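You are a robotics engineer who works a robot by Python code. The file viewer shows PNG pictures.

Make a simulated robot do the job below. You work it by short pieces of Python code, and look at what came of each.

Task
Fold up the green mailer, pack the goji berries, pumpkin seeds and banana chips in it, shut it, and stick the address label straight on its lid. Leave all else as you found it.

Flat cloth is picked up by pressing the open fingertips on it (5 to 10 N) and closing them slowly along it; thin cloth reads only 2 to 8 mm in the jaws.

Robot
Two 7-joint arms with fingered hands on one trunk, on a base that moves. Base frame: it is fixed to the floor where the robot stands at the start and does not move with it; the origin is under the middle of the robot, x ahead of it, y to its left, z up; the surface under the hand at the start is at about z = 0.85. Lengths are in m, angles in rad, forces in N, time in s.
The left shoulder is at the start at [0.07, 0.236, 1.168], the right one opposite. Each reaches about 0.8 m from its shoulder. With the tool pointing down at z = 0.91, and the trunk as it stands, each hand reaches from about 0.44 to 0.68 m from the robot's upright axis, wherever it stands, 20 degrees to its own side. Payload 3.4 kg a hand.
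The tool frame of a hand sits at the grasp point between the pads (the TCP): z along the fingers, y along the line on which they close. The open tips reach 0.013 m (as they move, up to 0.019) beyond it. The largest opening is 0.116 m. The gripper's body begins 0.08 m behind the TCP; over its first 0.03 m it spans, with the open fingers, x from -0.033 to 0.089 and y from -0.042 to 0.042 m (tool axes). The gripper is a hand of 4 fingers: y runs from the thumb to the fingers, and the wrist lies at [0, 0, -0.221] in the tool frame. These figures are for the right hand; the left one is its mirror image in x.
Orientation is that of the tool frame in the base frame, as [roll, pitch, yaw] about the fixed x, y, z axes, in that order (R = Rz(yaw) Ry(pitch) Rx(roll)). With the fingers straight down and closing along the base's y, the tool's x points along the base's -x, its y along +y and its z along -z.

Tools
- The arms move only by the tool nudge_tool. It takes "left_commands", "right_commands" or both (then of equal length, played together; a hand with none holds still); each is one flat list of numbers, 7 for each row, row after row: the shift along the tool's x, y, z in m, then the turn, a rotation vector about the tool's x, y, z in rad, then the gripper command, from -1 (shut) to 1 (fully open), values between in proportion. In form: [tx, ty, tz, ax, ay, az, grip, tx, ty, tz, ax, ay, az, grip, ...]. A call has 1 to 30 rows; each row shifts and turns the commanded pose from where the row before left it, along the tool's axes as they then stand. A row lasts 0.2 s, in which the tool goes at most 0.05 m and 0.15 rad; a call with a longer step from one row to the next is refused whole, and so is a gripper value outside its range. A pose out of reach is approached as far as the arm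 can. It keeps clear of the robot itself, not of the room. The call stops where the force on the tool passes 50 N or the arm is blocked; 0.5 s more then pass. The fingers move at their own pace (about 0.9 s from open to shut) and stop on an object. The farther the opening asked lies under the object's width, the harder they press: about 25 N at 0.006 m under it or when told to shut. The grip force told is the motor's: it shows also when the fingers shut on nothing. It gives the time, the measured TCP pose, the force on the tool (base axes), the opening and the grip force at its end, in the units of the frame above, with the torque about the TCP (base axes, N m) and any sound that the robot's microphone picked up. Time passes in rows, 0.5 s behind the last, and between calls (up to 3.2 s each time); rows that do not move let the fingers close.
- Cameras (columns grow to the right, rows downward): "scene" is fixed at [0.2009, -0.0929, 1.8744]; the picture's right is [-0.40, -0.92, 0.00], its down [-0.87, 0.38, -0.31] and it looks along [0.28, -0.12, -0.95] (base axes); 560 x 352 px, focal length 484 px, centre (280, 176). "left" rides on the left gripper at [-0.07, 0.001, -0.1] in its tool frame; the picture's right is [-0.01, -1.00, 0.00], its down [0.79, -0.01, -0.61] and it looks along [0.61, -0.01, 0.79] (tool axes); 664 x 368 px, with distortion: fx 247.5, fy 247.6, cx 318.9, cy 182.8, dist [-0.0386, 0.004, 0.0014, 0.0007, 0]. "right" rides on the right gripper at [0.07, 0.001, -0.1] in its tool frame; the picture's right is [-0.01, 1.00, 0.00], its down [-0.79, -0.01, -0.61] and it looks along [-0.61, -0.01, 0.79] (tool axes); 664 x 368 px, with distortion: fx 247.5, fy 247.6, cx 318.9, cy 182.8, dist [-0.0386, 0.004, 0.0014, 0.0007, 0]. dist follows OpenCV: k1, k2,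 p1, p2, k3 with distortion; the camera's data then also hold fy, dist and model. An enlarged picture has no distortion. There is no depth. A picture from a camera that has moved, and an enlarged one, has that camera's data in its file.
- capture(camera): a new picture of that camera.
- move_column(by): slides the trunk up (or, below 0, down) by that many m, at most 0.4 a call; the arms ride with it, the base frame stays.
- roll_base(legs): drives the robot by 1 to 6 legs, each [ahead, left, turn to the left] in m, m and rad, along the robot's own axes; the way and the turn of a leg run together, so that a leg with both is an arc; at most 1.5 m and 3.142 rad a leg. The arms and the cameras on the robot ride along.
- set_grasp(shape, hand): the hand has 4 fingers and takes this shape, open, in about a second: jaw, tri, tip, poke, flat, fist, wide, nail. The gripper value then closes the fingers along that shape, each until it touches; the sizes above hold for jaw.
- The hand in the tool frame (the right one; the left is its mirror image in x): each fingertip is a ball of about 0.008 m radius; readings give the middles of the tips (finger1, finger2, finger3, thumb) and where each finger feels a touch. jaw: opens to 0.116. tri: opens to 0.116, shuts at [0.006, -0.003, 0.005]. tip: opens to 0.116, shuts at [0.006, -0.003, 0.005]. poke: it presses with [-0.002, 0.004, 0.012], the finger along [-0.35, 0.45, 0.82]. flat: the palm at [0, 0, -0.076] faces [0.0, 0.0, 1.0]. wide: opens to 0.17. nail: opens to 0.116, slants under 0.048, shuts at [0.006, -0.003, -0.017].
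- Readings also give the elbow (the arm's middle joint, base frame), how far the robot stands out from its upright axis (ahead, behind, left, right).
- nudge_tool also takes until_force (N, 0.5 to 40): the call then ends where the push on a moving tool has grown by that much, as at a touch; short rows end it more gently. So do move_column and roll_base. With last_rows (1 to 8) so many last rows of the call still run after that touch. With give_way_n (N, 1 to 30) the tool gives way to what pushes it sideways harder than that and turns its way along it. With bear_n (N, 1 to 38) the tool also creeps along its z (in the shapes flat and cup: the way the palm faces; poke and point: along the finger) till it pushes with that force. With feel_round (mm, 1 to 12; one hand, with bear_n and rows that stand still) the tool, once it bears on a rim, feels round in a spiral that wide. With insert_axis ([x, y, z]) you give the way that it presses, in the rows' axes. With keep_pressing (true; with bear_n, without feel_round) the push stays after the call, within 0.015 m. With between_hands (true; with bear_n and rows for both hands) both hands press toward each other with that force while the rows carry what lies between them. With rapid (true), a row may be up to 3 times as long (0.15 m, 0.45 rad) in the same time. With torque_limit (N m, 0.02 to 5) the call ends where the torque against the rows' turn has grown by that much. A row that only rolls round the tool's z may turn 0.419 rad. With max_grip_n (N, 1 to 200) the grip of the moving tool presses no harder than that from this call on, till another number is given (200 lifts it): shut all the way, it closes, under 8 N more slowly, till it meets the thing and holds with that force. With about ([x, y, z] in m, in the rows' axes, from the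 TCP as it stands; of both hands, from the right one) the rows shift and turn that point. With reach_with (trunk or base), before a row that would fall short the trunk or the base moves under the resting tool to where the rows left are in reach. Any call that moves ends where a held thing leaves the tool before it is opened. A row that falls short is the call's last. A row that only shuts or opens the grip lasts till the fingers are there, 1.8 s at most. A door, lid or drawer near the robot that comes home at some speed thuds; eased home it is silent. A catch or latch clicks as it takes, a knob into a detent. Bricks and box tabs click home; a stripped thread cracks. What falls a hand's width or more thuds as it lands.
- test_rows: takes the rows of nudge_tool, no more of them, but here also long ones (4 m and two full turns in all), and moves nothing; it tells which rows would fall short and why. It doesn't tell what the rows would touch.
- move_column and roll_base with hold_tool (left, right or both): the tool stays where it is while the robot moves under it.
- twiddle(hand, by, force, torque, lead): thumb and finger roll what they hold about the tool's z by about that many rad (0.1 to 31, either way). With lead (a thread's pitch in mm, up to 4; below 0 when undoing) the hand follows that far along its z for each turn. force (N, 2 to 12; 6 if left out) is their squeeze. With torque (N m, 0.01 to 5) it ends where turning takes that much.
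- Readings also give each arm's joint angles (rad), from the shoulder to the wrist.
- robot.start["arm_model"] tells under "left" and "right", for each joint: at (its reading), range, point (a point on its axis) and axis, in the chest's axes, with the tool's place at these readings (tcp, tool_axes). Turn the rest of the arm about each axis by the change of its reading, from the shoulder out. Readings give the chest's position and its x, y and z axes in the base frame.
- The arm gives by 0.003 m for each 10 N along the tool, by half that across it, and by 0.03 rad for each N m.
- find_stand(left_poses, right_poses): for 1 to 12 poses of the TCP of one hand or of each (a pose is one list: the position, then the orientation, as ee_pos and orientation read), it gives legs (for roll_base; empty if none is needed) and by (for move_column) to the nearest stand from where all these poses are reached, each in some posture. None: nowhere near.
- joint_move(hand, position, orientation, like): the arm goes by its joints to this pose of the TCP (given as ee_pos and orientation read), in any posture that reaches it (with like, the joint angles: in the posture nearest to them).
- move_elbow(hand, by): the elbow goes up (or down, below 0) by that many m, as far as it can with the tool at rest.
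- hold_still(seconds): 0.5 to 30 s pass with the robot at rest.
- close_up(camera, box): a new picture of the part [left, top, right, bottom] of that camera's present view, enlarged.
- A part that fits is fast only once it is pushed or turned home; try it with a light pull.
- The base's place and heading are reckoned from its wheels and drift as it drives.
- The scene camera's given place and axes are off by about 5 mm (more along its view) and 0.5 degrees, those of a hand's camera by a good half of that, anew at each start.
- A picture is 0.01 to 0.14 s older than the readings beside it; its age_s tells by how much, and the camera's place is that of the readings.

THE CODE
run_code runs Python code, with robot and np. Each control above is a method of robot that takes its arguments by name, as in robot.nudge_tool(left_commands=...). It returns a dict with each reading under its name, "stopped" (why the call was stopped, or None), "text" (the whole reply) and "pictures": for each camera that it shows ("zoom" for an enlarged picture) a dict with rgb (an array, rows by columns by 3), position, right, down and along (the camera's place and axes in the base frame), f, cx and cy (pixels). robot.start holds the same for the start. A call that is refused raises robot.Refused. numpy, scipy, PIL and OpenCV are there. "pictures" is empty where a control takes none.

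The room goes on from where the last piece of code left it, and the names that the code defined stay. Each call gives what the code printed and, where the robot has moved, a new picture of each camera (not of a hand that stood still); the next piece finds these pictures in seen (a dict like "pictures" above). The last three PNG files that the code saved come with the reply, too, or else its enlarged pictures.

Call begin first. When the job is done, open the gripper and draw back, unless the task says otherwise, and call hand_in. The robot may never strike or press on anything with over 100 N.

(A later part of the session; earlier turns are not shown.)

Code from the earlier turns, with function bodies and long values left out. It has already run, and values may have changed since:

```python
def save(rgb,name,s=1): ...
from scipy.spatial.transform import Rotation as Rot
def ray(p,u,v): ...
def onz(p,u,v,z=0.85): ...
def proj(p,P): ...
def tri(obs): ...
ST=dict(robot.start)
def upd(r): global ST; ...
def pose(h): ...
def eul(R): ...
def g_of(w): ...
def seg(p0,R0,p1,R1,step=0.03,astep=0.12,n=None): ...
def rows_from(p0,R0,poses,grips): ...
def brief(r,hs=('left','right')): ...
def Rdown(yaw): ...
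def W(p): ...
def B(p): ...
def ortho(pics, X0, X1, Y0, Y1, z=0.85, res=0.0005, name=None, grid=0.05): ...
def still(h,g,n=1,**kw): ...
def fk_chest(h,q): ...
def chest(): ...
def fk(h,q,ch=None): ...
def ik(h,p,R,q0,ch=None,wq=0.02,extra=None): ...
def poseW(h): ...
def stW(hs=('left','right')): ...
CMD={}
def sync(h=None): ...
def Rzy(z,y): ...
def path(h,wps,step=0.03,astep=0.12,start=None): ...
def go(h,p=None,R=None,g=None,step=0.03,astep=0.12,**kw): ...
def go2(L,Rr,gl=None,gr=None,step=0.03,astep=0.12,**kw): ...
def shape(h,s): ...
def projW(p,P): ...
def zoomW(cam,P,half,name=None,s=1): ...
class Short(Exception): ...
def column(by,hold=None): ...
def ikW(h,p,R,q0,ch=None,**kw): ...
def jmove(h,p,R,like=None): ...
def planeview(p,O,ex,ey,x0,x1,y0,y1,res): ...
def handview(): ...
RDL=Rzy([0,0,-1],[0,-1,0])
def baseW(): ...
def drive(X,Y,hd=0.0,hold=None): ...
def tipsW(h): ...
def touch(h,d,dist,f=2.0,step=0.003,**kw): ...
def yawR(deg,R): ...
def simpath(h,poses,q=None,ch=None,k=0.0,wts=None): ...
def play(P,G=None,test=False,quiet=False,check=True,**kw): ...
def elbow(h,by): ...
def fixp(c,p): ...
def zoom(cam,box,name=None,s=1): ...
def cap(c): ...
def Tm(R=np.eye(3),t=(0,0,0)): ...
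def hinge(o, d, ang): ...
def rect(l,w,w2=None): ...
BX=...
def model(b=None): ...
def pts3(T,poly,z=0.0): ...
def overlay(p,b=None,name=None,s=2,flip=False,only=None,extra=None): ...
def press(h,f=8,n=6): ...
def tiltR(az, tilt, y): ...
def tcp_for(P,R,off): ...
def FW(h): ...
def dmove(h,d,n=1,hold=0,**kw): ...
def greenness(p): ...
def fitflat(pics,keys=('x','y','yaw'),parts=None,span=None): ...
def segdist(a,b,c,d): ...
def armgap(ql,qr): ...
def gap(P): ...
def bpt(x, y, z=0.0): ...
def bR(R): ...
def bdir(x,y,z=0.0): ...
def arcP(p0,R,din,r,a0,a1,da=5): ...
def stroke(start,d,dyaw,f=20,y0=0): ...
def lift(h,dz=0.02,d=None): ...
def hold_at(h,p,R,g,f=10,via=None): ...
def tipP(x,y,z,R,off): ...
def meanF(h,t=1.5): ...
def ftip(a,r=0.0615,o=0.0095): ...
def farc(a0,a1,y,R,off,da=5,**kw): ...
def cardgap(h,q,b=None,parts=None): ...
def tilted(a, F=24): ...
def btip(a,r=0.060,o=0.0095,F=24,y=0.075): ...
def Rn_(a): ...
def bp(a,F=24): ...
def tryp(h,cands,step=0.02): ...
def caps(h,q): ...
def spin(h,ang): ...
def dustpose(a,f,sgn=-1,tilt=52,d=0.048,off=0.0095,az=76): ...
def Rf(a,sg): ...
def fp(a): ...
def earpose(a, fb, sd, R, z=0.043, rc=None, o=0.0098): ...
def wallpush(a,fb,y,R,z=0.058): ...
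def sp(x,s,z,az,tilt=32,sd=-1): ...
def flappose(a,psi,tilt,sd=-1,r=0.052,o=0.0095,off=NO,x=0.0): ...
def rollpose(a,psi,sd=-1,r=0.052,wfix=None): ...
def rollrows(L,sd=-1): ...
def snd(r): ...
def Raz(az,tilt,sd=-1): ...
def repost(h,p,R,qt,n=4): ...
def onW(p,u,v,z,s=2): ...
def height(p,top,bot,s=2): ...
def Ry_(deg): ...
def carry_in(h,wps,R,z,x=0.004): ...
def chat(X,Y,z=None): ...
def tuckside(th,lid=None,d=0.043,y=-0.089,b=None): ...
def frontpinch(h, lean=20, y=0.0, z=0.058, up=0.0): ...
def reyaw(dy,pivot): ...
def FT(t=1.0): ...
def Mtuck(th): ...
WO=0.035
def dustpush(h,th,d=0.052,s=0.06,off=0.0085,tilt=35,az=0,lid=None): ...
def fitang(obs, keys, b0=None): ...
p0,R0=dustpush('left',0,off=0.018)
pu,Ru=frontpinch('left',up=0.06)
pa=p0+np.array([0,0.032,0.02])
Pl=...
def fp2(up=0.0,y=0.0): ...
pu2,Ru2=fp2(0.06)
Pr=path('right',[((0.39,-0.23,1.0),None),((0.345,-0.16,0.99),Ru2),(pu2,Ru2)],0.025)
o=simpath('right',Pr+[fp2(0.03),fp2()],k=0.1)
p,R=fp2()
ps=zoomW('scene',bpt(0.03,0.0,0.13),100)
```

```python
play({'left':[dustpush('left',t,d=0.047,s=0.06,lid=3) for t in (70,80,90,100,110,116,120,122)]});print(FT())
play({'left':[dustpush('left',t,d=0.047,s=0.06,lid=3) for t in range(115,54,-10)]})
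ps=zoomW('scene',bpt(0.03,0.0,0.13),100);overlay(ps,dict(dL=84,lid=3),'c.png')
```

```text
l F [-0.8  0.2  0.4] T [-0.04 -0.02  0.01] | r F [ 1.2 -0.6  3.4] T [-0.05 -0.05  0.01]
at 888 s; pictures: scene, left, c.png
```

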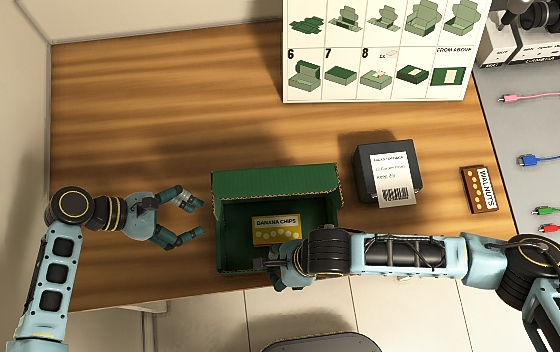

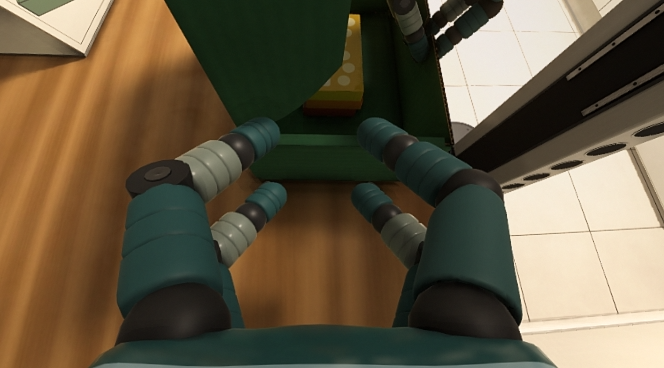

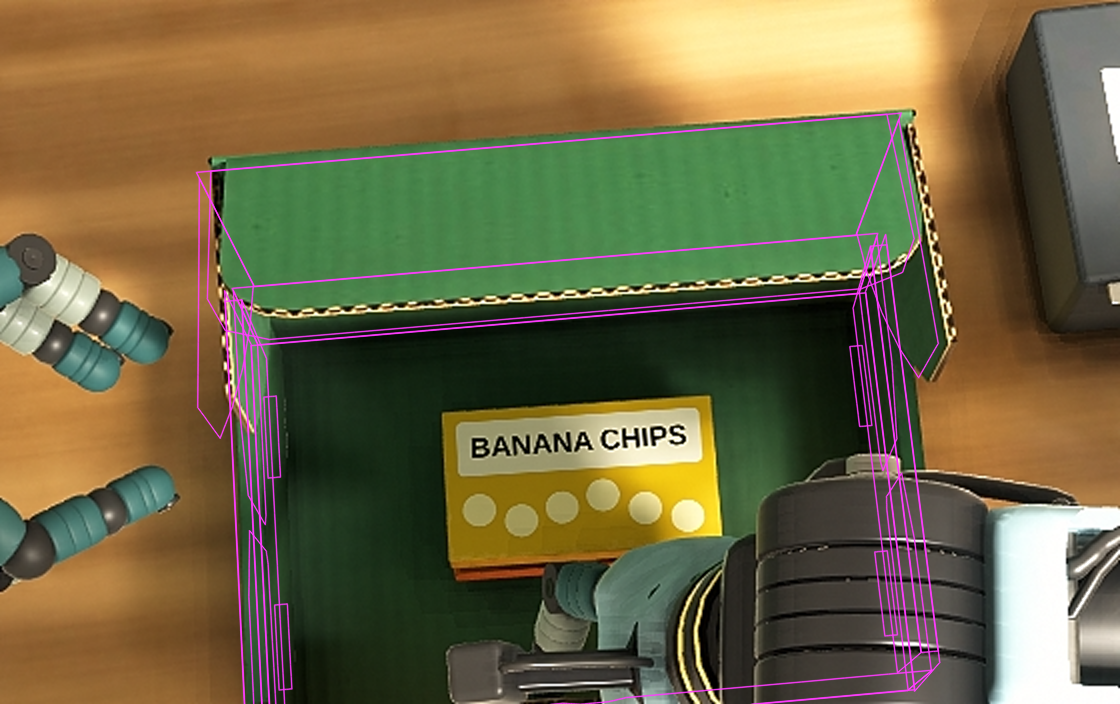

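```python
BX.update(dL=88,dR=84,lid=2.5)
WV=0.056
def lidpush(phi,th,d=0.03,lean=10,side=0,y=0.0,off=0.0085,w=None,Bk=90):
    w=WV if w is None else w
    T=model(dict(Bk=Bk,lid=phi+90-Bk,tuck=th))['tuck'][0];P=(T@np.array([d,y,-off,1]))[:3]
    l=np.radians(lean);s_=np.radians(side)
    R=bR(Rzy([np.sin(l)*np.cos(s_),np.sin(s_),-np.cos(l)*np.cos(s_)],[np.cos(l),0,np.sin(l)]))
    return (tcp_for(P,R,[-0.019 if side>0 else 0,-(w/2+0.008),0.005]),R)
def sched(phi):
    th=np.interp(phi,[1.5,8,15,35,58,66],[62,74,79,80,103,103]);lean=np.interp(phi,[1.5,20,60],[8,12,27]);return th,lean
for side in (0,15):
    st=lidpush(1.5,62,d=0.036,lean=8,side=side,off=0.025)
    Pr=path('right',[(fp2(0.07)[0],None),((0.35,-0.075,1.08),None),((0.38,-0.07,1.15),st[1]),st],0.025)
    P2=[lidpush(ph,sched(ph)[0],d=0.036,lean=sched(ph)[1],side=side) for ph in np.arange(1.5,67,4)]
    o=simpath('right',Pr+P2,k=0.1)
    for i in list(range(0,len(o),4))+[len(o)-1]: print(i,np.round(o[i][0],2),np.round(o[i][1][3],3),np.round((Pr+P2)[i][0],3))
    play({'right':Pr+P2},test=True)
```

```text
0 [ 0.89  0.27 -1.43  1.75  0.93 -1.27  1.45] [ 0.25  -0.429  1.146] [ 0.333 -0.058  0.935]
4 [ 1.02  0.29 -1.29  1.88  1.08 -1.46  1.49] [ 0.271 -0.434  1.179] [ 0.342 -0.066  1.032]
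8 [ 1.26  0.15 -1.23  1.77  1.23 -1.73  1.54] [ 0.301 -0.397  1.239] [ 0.365 -0.073  1.115]
12 [ 1.44 -0.03 -1.27  1.38  1.23 -1.81  1.37] [ 0.308 -0.348  1.285] [ 0.429 -0.068  1.141]
16 [ 1.44 -0.14 -1.29  1.01  1.17 -1.69  1.13] [ 0.303 -0.317  1.286] [ 0.494 -0.064  1.112]
20 [ 1.34 -0.04 -1.34  1.35  1.09 -1.71  1.35] [ 0.304 -0.345  1.258] [ 0.444 -0.061  1.088]
24 [ 1.28  0.01 -1.42  1.58  0.97 -1.71  1.53] [ 0.3   -0.356  1.238] [ 0.406 -0.059  1.062]
28 [ 1.2   0.02 -1.54  1.69  0.8  -1.68  1.66] [ 0.293 -0.359  1.215] [ 0.381 -0.058  1.02 ]
32 [ 1.12  0.01 -1.63  1.69  0.64 -1.64  1.73] [ 0.282 -0.357  1.191] [ 0.37  -0.058  0.978]
32 [ 1.12  0.01 -1.63  1.69  0.64 -1.64  1.73] [ 0.282 -0.357  1.191] [ 0.37  -0.058  0.978]
test: every row is in reach
0 [ 0.89  0.27 -1.43  1.75  0.93 -1.27  1.45] [ 0.25  -0.429  1.146] [ 0.333 -0.058  0.935]
4 [ 1.02  0.29 -1.29  1.88  1.08 -1.46  1.49] [ 0.271 -0.434  1.179] [ 0.342 -0.066  1.032]
8 [ 1.2   0.24 -1.19  1.86  1.21 -1.63  1.51] [ 0.294 -0.421  1.224] [ 0.365 -0.073  1.115]
12 [ 1.32  0.14 -1.18  1.61  1.23 -1.64  1.39] [ 0.306 -0.394  1.257] [ 0.421 -0.062  1.144]
16 [ 1.38 -0.02 -1.19  1.15  1.22 -1.54  1.11] [ 0.307 -0.351  1.273] [ 0.502 -0.047  1.131]
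20 [ 1.28  0.08 -1.25  1.45  1.12 -1.52  1.29] [ 0.303 -0.377  1.243] [ 0.455 -0.045  1.098]
24 [ 1.21  0.13 -1.33  1.69  0.99 -1.51  1.46] [ 0.297 -0.391  1.224] [ 0.414 -0.043  1.074]
28 [ 1.14  0.16 -1.45  1.82  0.78 -1.48  1.59] [ 0.288 -0.397  1.202] [ 0.385 -0.041  1.036]
32 [ 1.05  0.16 -1.56  1.85  0.56 -1.43  1.67] [ 0.276 -0.398  1.177] [ 0.371 -0.041  0.993]
33 [ 1.03  0.16 -1.57  1.84  0.53 -1.42  1.67] [ 0.272 -0.398  1.171] [ 0.369 -0.041  0.982]
test: every row is in reach
at 888 s; pictures: scene
```

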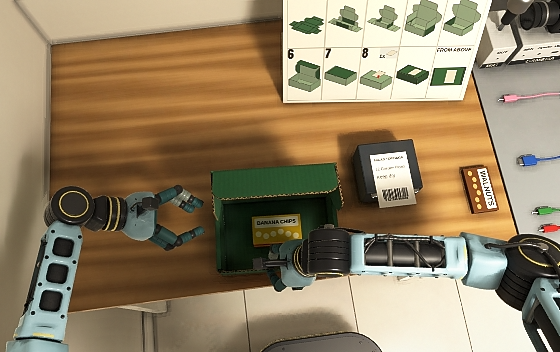

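```python
dmove('right',[0,0,0.003],1);still('right',g_of(0.04),2);sync('right')
st=lidpush(1.5,62,d=0.034,lean=8,off=0.02)
Pr=path('right',[(fp2(0.07)[0],None),((0.345,-0.07,1.08),None),((0.365,-0.07,1.155),st[1]),(st[0]+np.array([0,0,0.03]),st[1])],0.025)
play({'right':Pr},{'right':[g_of(0.04)]*4+[g_of(WV)]})
go('right',*st,step=0.01)
overlay(cap('right'),None,'a.png')
print(FT())
play({'right':[lidpush(ph,sched(ph)[0],d=0.034,lean=sched(ph)[1]) for ph in (1.5,3,5,7,9,11,13,15)]});print(FT())
b=dict(Bk=90,lid=15,tuck=79)
overlay(cap('left'),b,'b.png');overlay(zoomW('scene',bpt(0.0,0.0,0.13),110),b,'c.png')
```

```text
l F [-0.  -0.2 -0.3] T [-0.02 -0.01 -0.02] | r F [ 0.6 -0.7 -0.3] T [ 0.   -0.01  0.04]
l F [0.  0.2 0.2] T [-0.01  0.03 -0.03] | r F [-1.3 -0.4  3.4] T [0.   0.15 0.04]
at 900 s; pictures: scene, right, a.png, b.png, c.png
```

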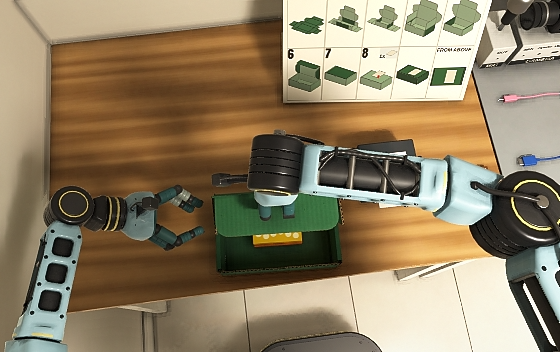

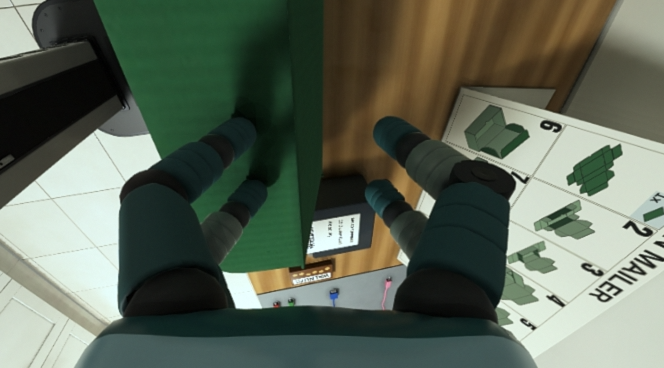

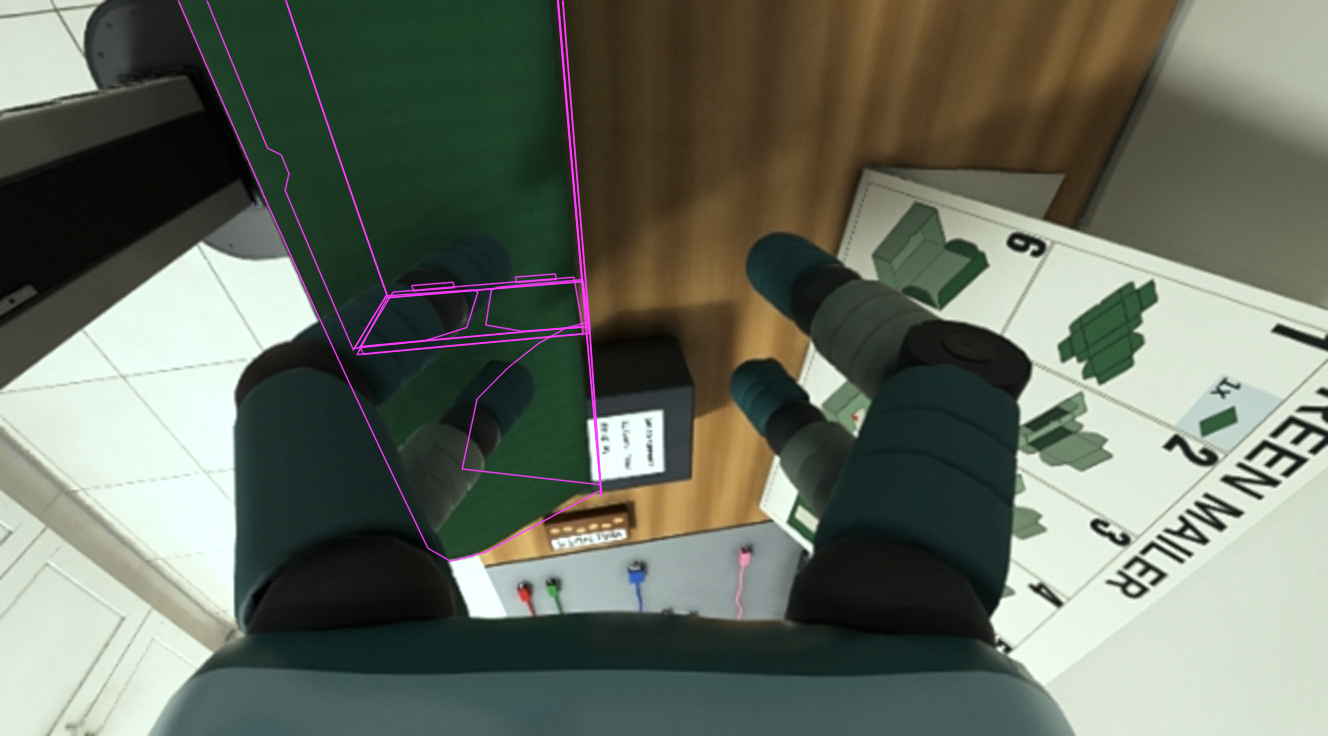

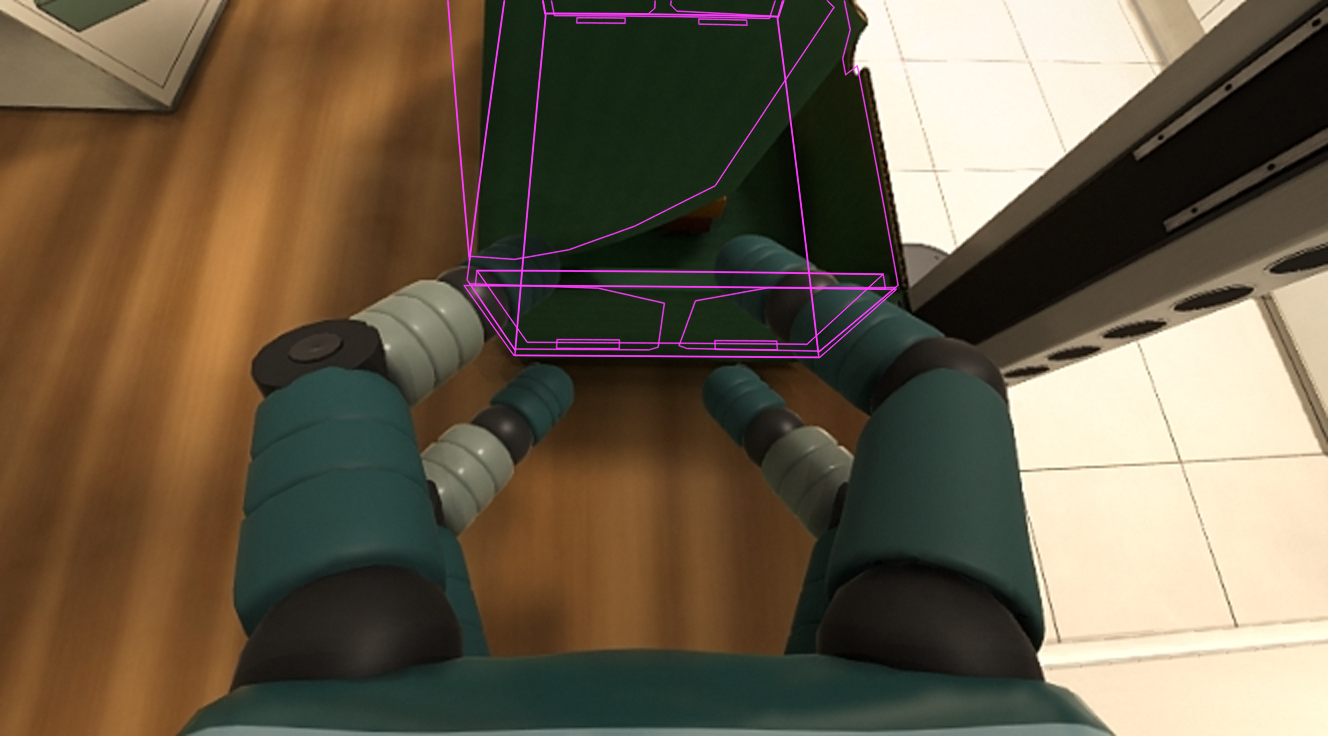

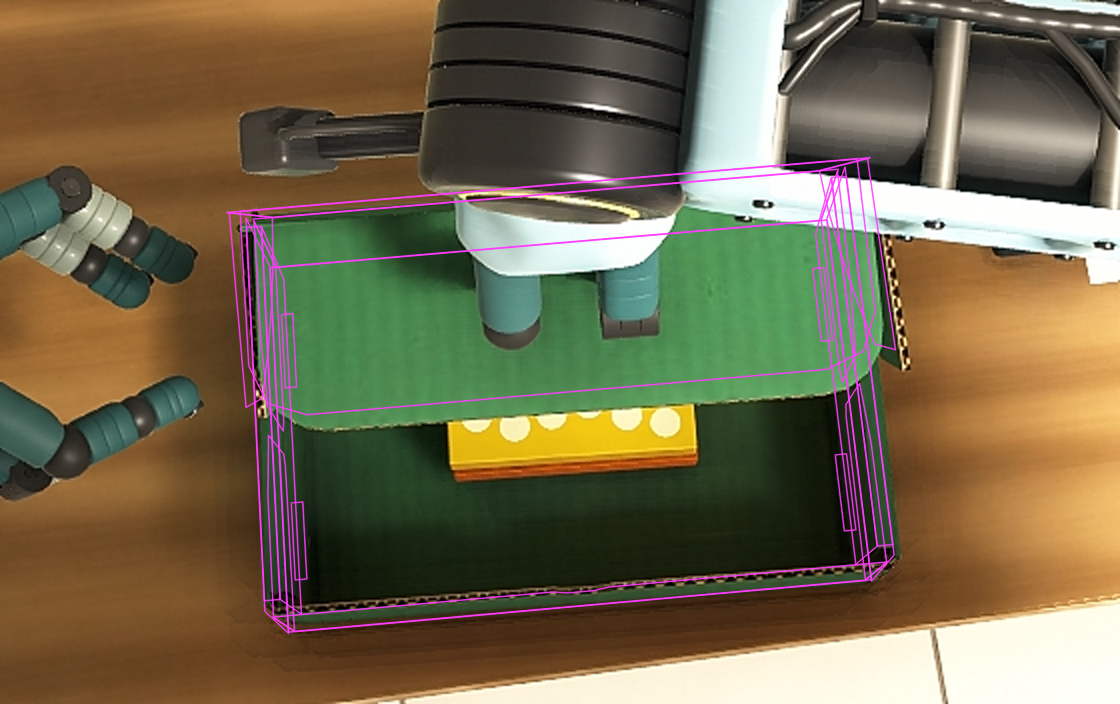

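```python
BX['x']-=0.0015
play({'right':[lidpush(ph,79,d=0.03,lean=sched(ph)[1]) for ph in (18,20,22,24,26)]});print(26,FT())
play({'right':[lidpush(ph,80,d=0.03,lean=sched(ph)[1]) for ph in (28,30,32,34,36)]});print(36,FT())
b=dict(Bk=90,lid=36,tuck=80)
overlay(cap('right'),b,'a.png');overlay(cap('left'),b,'b.png');overlay(zoomW('scene',bpt(0.0,0.0,0.13),110),b,'c.png')
```

```text
26 l F [0.4 0.3 0. ] T [ 0.02  0.02 -0.02] | r F [-0.6  0.6  2.7] T [0.05 0.1  0.  ]
36 l F [ 0.8 -0.2  0.2] T [0.01 0.05 0.01] | r F [-0.2  0.   2.4] T [0.  0.1 0. ]
at 905 s; pictures: scene, right, a.png, b.png, c.png
```

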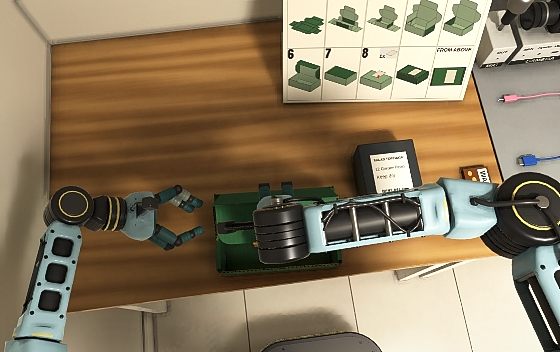

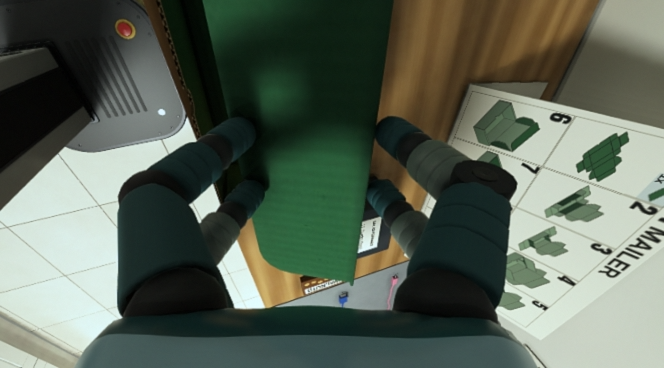

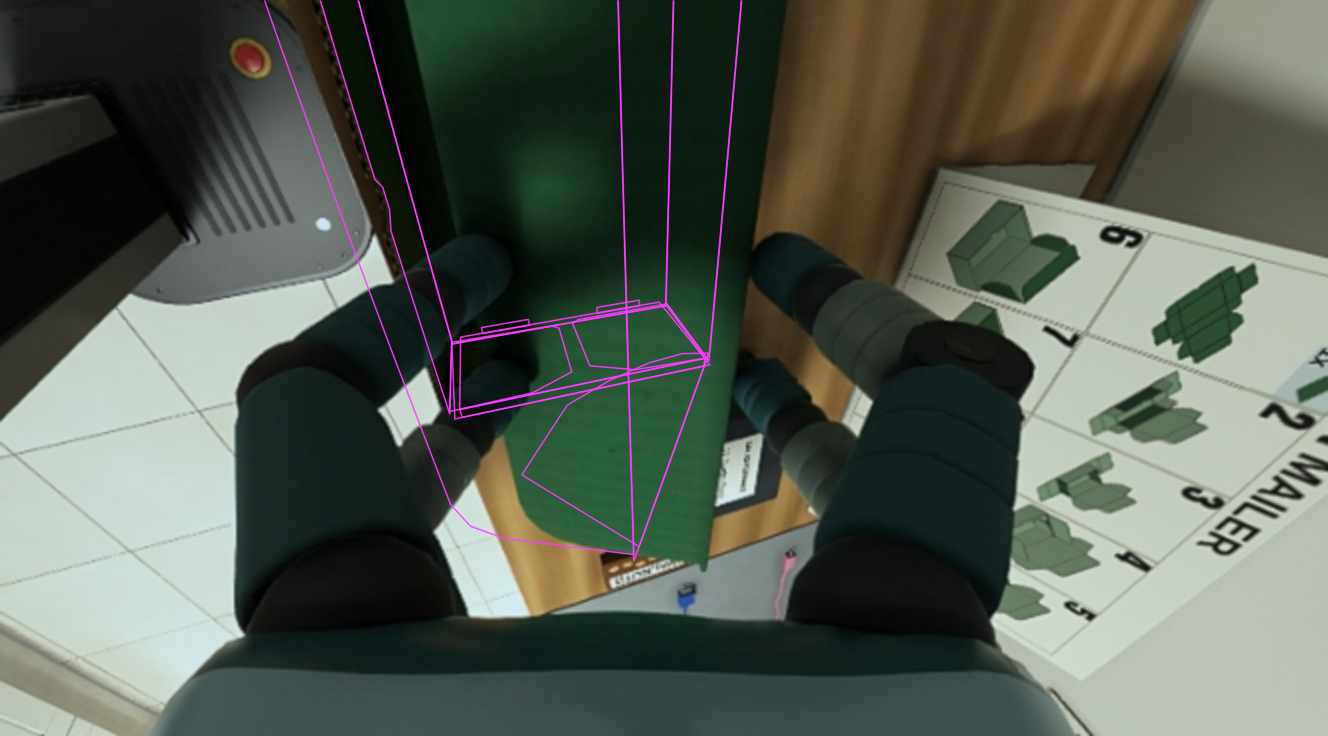

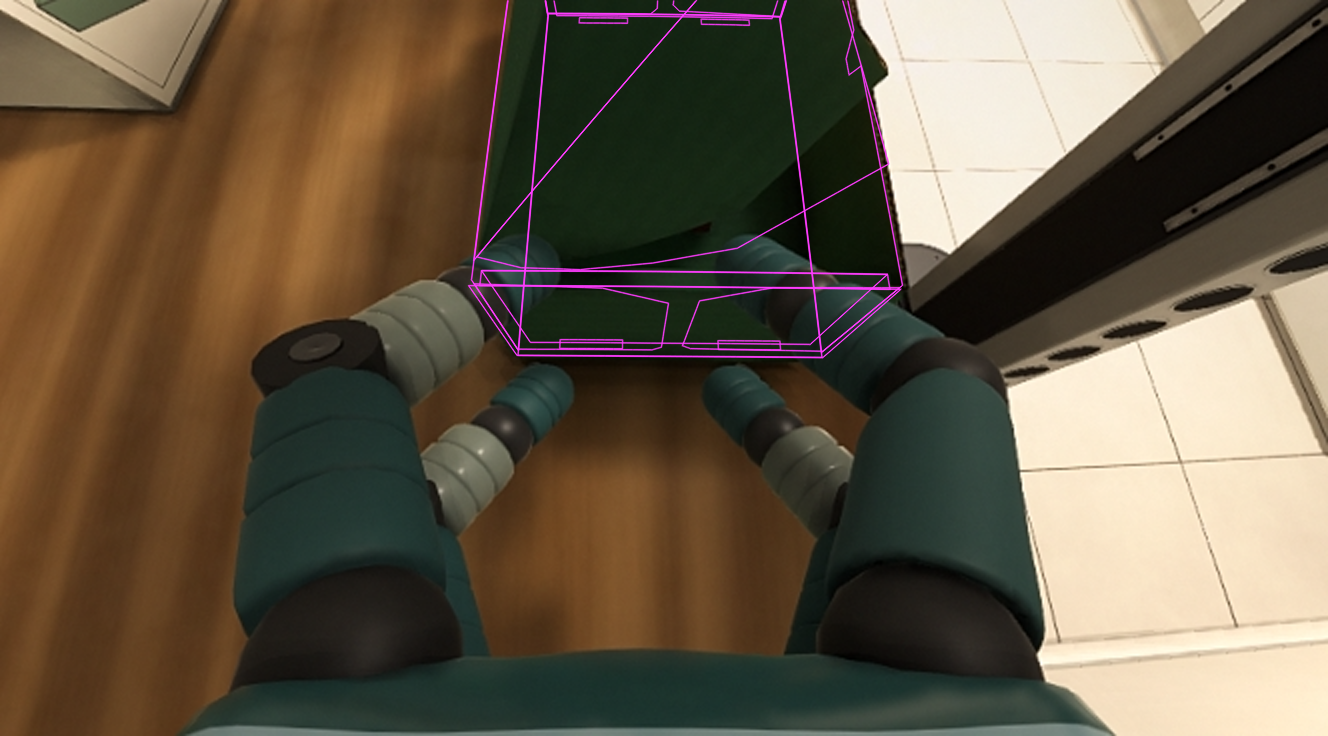

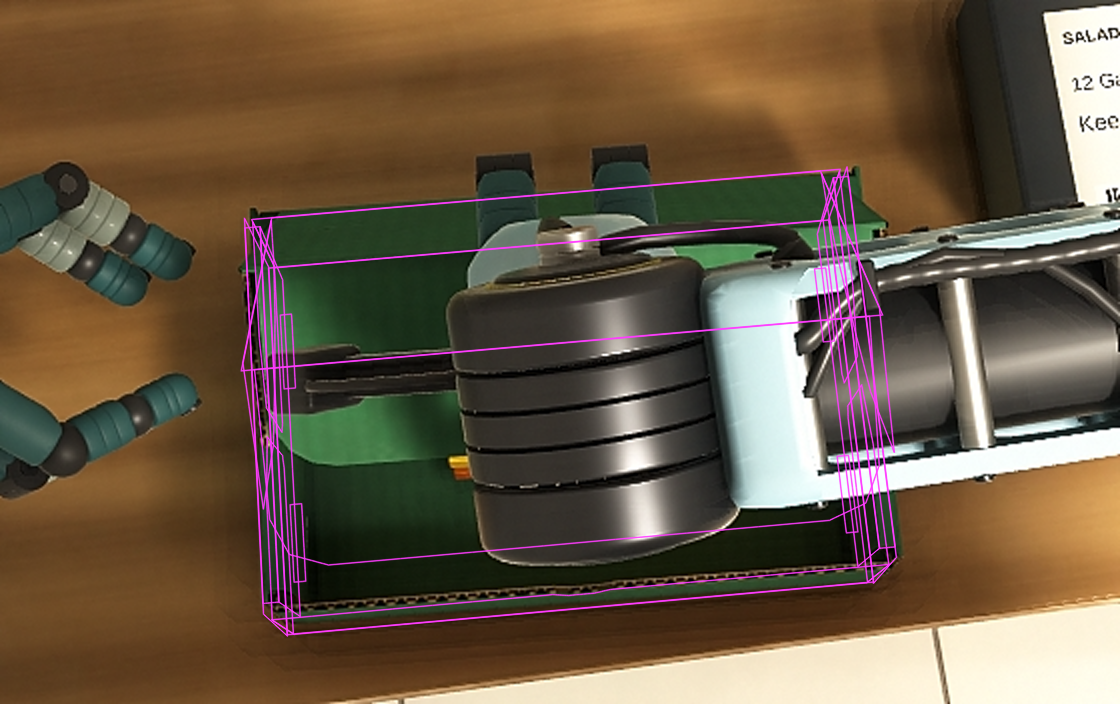

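```python
pr_=cap('right')
f1=fitang([(pr_,'lid',(0.1497,-0.11,0),706,568,2),(pr_,'tuck',(0.071,-0.087,0),512,480,2)],['lid','tuck'],dict(Bk=90,lid=23,tuck=95))
p,R=CMD['right']
play({'right':path('right',[(p+np.array([0.012,0,0.03]),None),(p+np.array([0.03,0,0.06]),None)],0.008)})
pr_=cap('right');overlay(pr_,dict(Bk=90,lid=11,tuck=66),'a.png');overlay(cap('left'),dict(Bk=90,lid=11,tuck=66),'b.png');overlay(zoomW('scene',bpt(0.0,0.0,0.13),110),dict(Bk=90,lid=11,tuck=66),'c.png')
```

```text
{'lid': 26.7324, 'tuck': 100.5561} [-12.   5.  11.   7.]
at 908 s; pictures: scene, right, a.png, b.png, c.png
```

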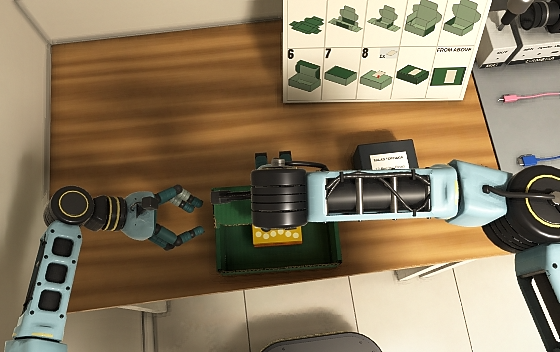

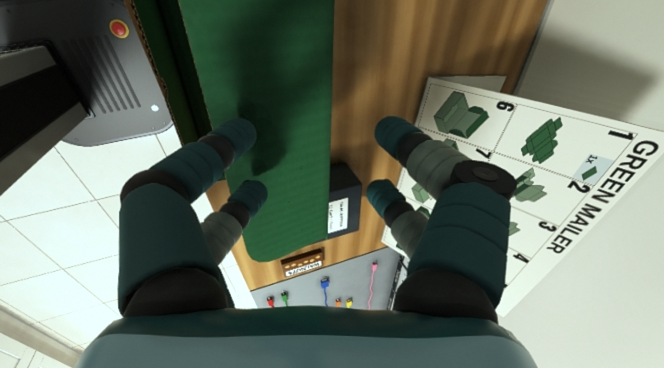

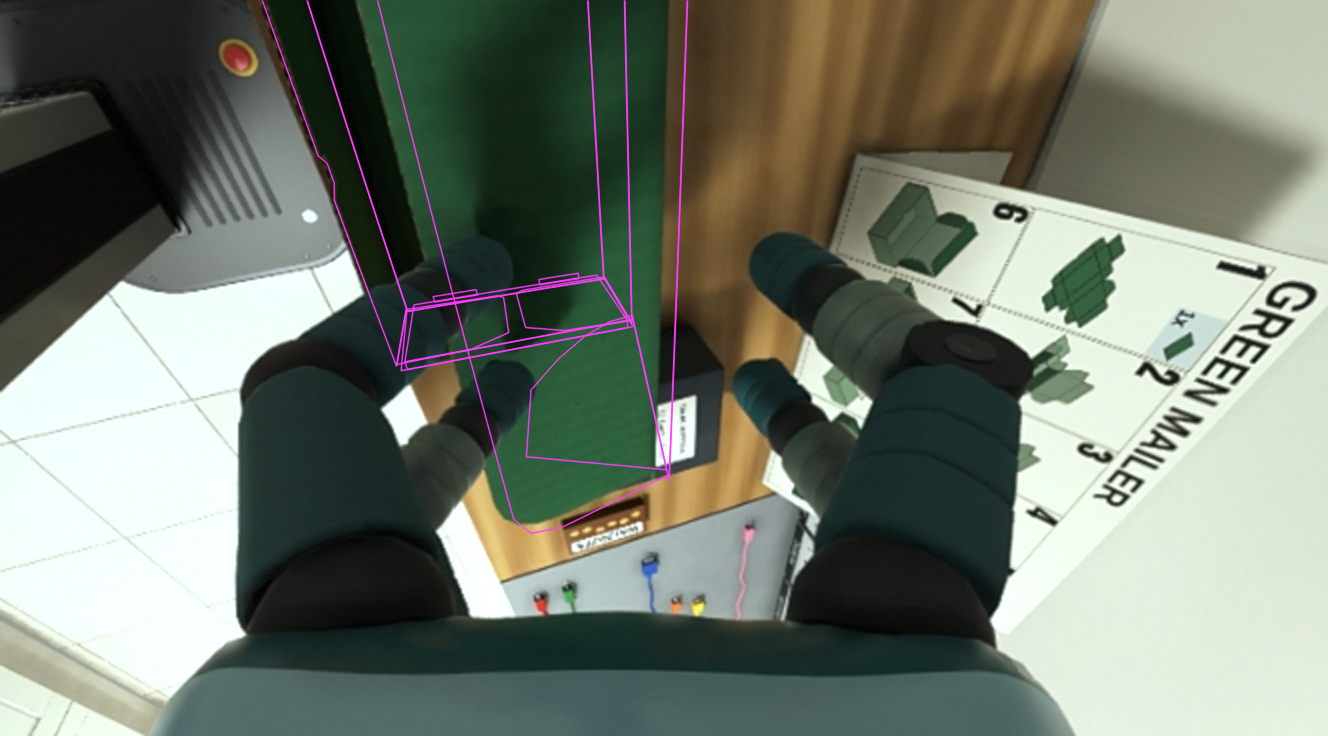

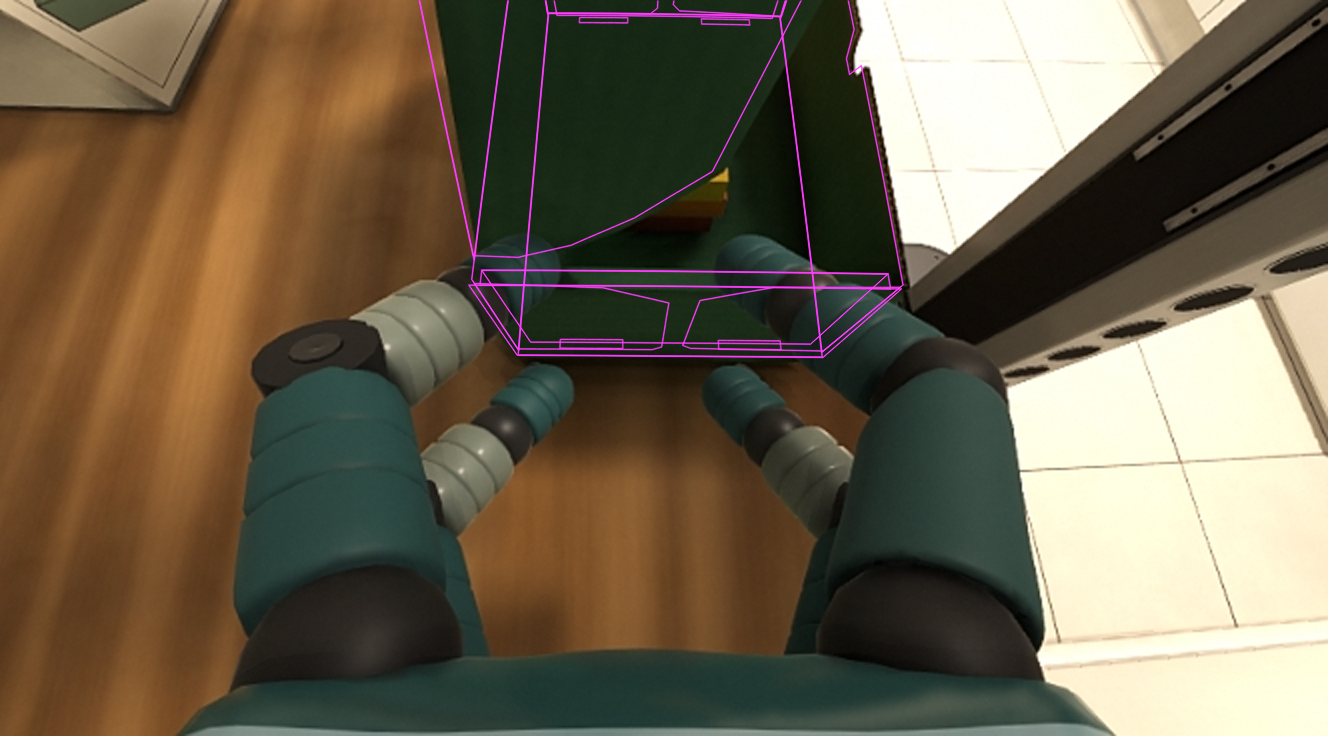

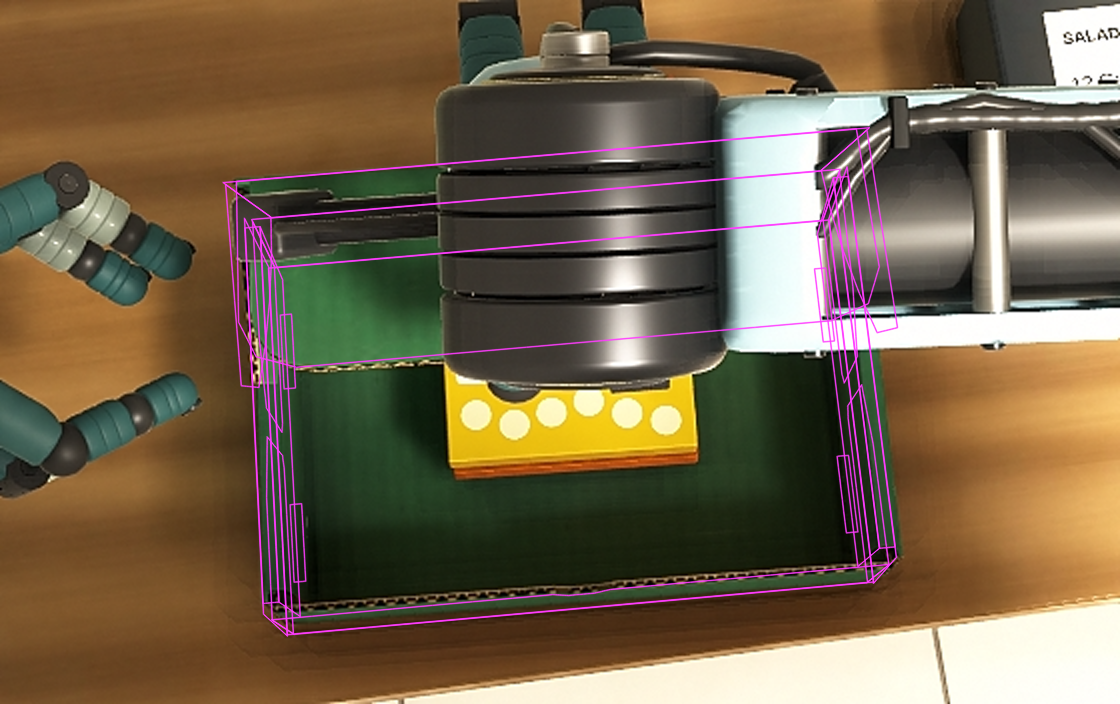

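```python
BX.update(Bk=90,lid=12.5,tuck=70)
go('right',*lidpush(12.5,70,d=0.014,lean=8,off=0.018),step=0.01)
for phs in ((13,15,17,19,21),(23,25,27),(29,31,33)):
    play({'right':[lidpush(ph,np.interp(ph,[12,22],[70,75]),d=0.014,lean=8) for ph in phs]});F=meanF('right');print(phs[-1],np.round(F,1))
    if np.linalg.norm(F)>7: break
b=dict(lid=phs[-1],tuck=75)
overlay(cap('right'),b,'a.png');overlay(cap('left'),b,'b.png');overlay(zoomW('scene',bpt(0.0,0.0,0.13),110),b,'c.png')
```

```text
21 [-0.1 -0.2  2.9]
27 [-0.7  0.3  2.7]
33 [-1.4 -0.8  1.9]
at 918 s; pictures: scene, right, a.png, b.png, c.png
```

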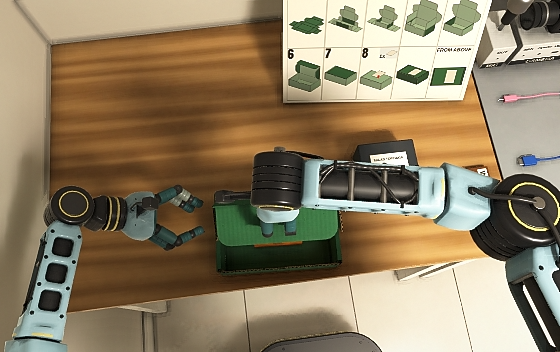

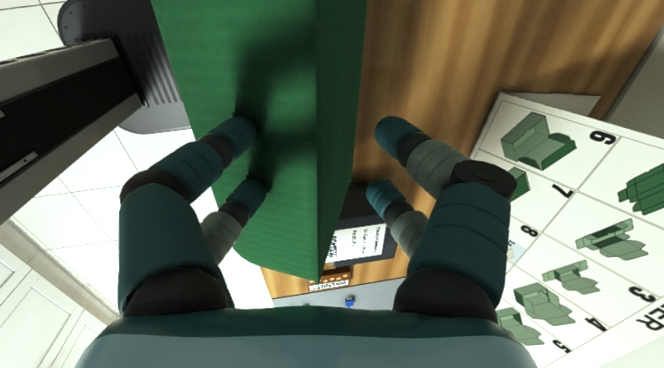

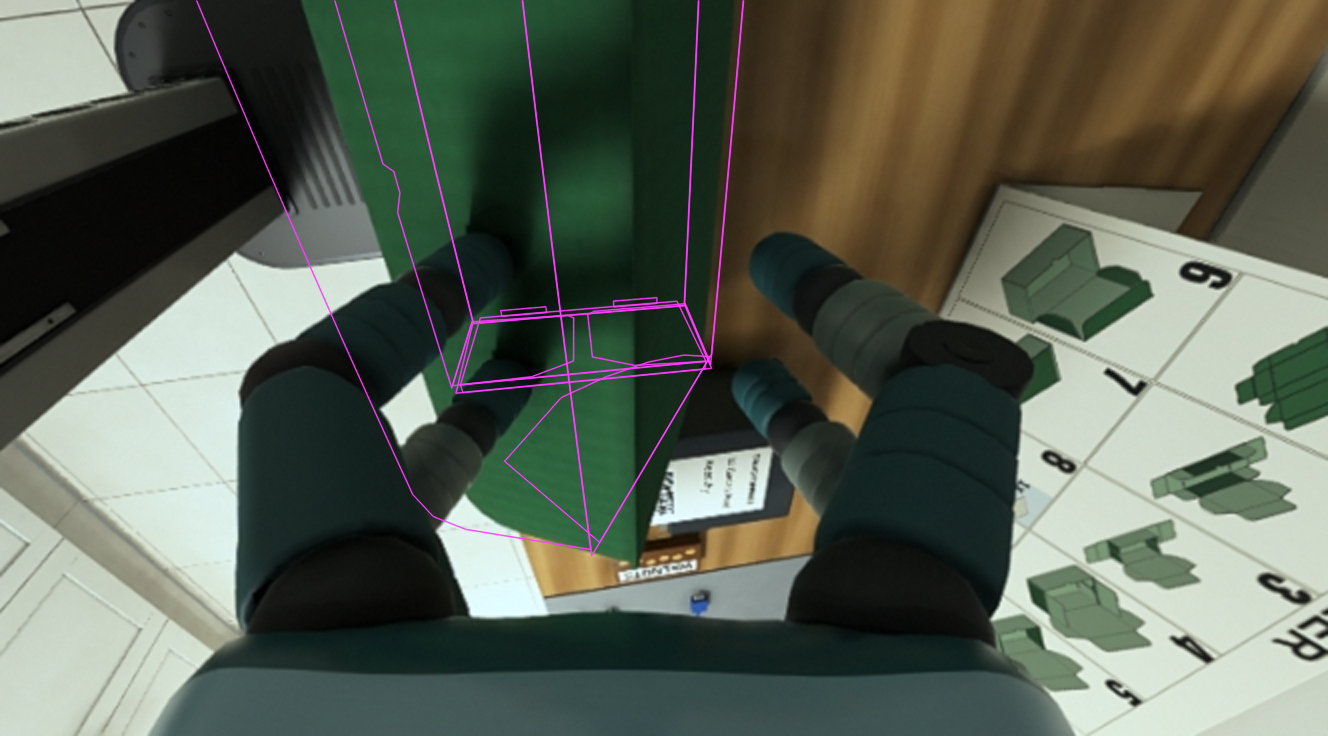

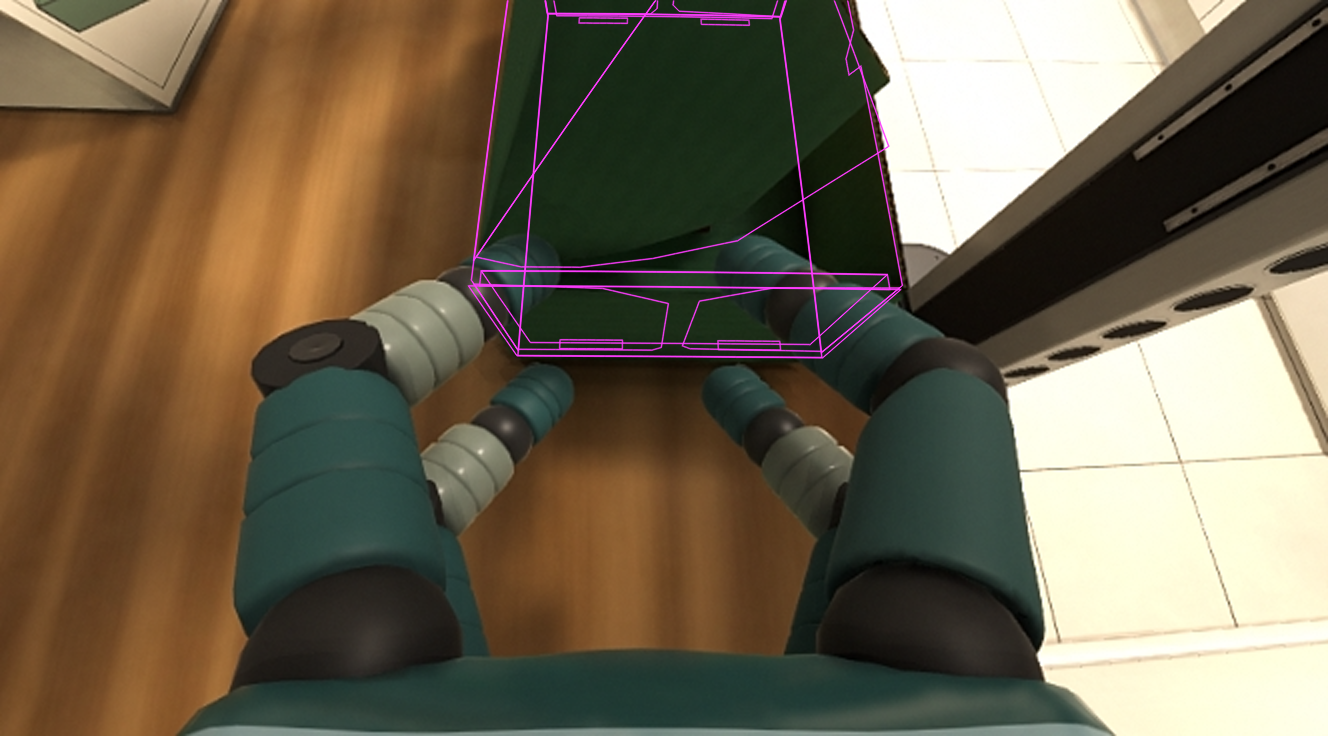

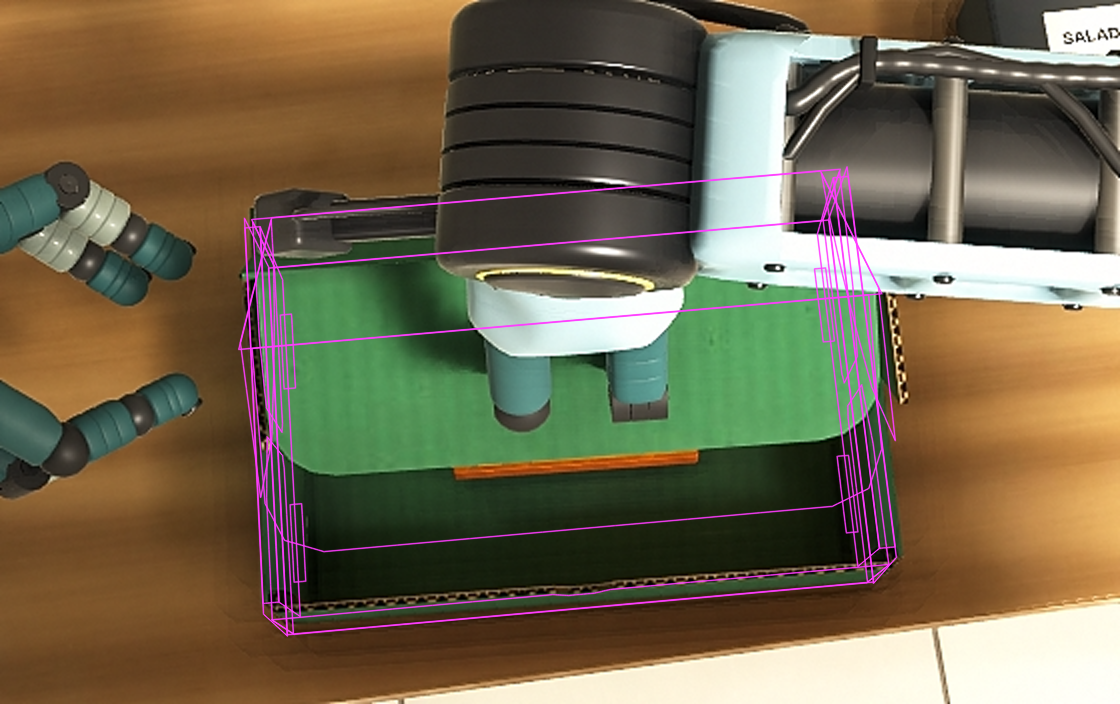

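```python
p,R=CMD['left']
go('left',p+np.array([0.035,0.012,-0.01]),step=0.015)
zoomW('left',bpt(0.055,0.113,0.08),70,'a.png',2)
zoomW('scene',bpt(0.04,0.113,0.10),30,'b.png',2)
zoomW('scene',bpt(0.02,-0.113,0.10),30,'c.png',2)
```

```text
at 919 s; pictures: scene, left, a.png, b.png, c.png
```

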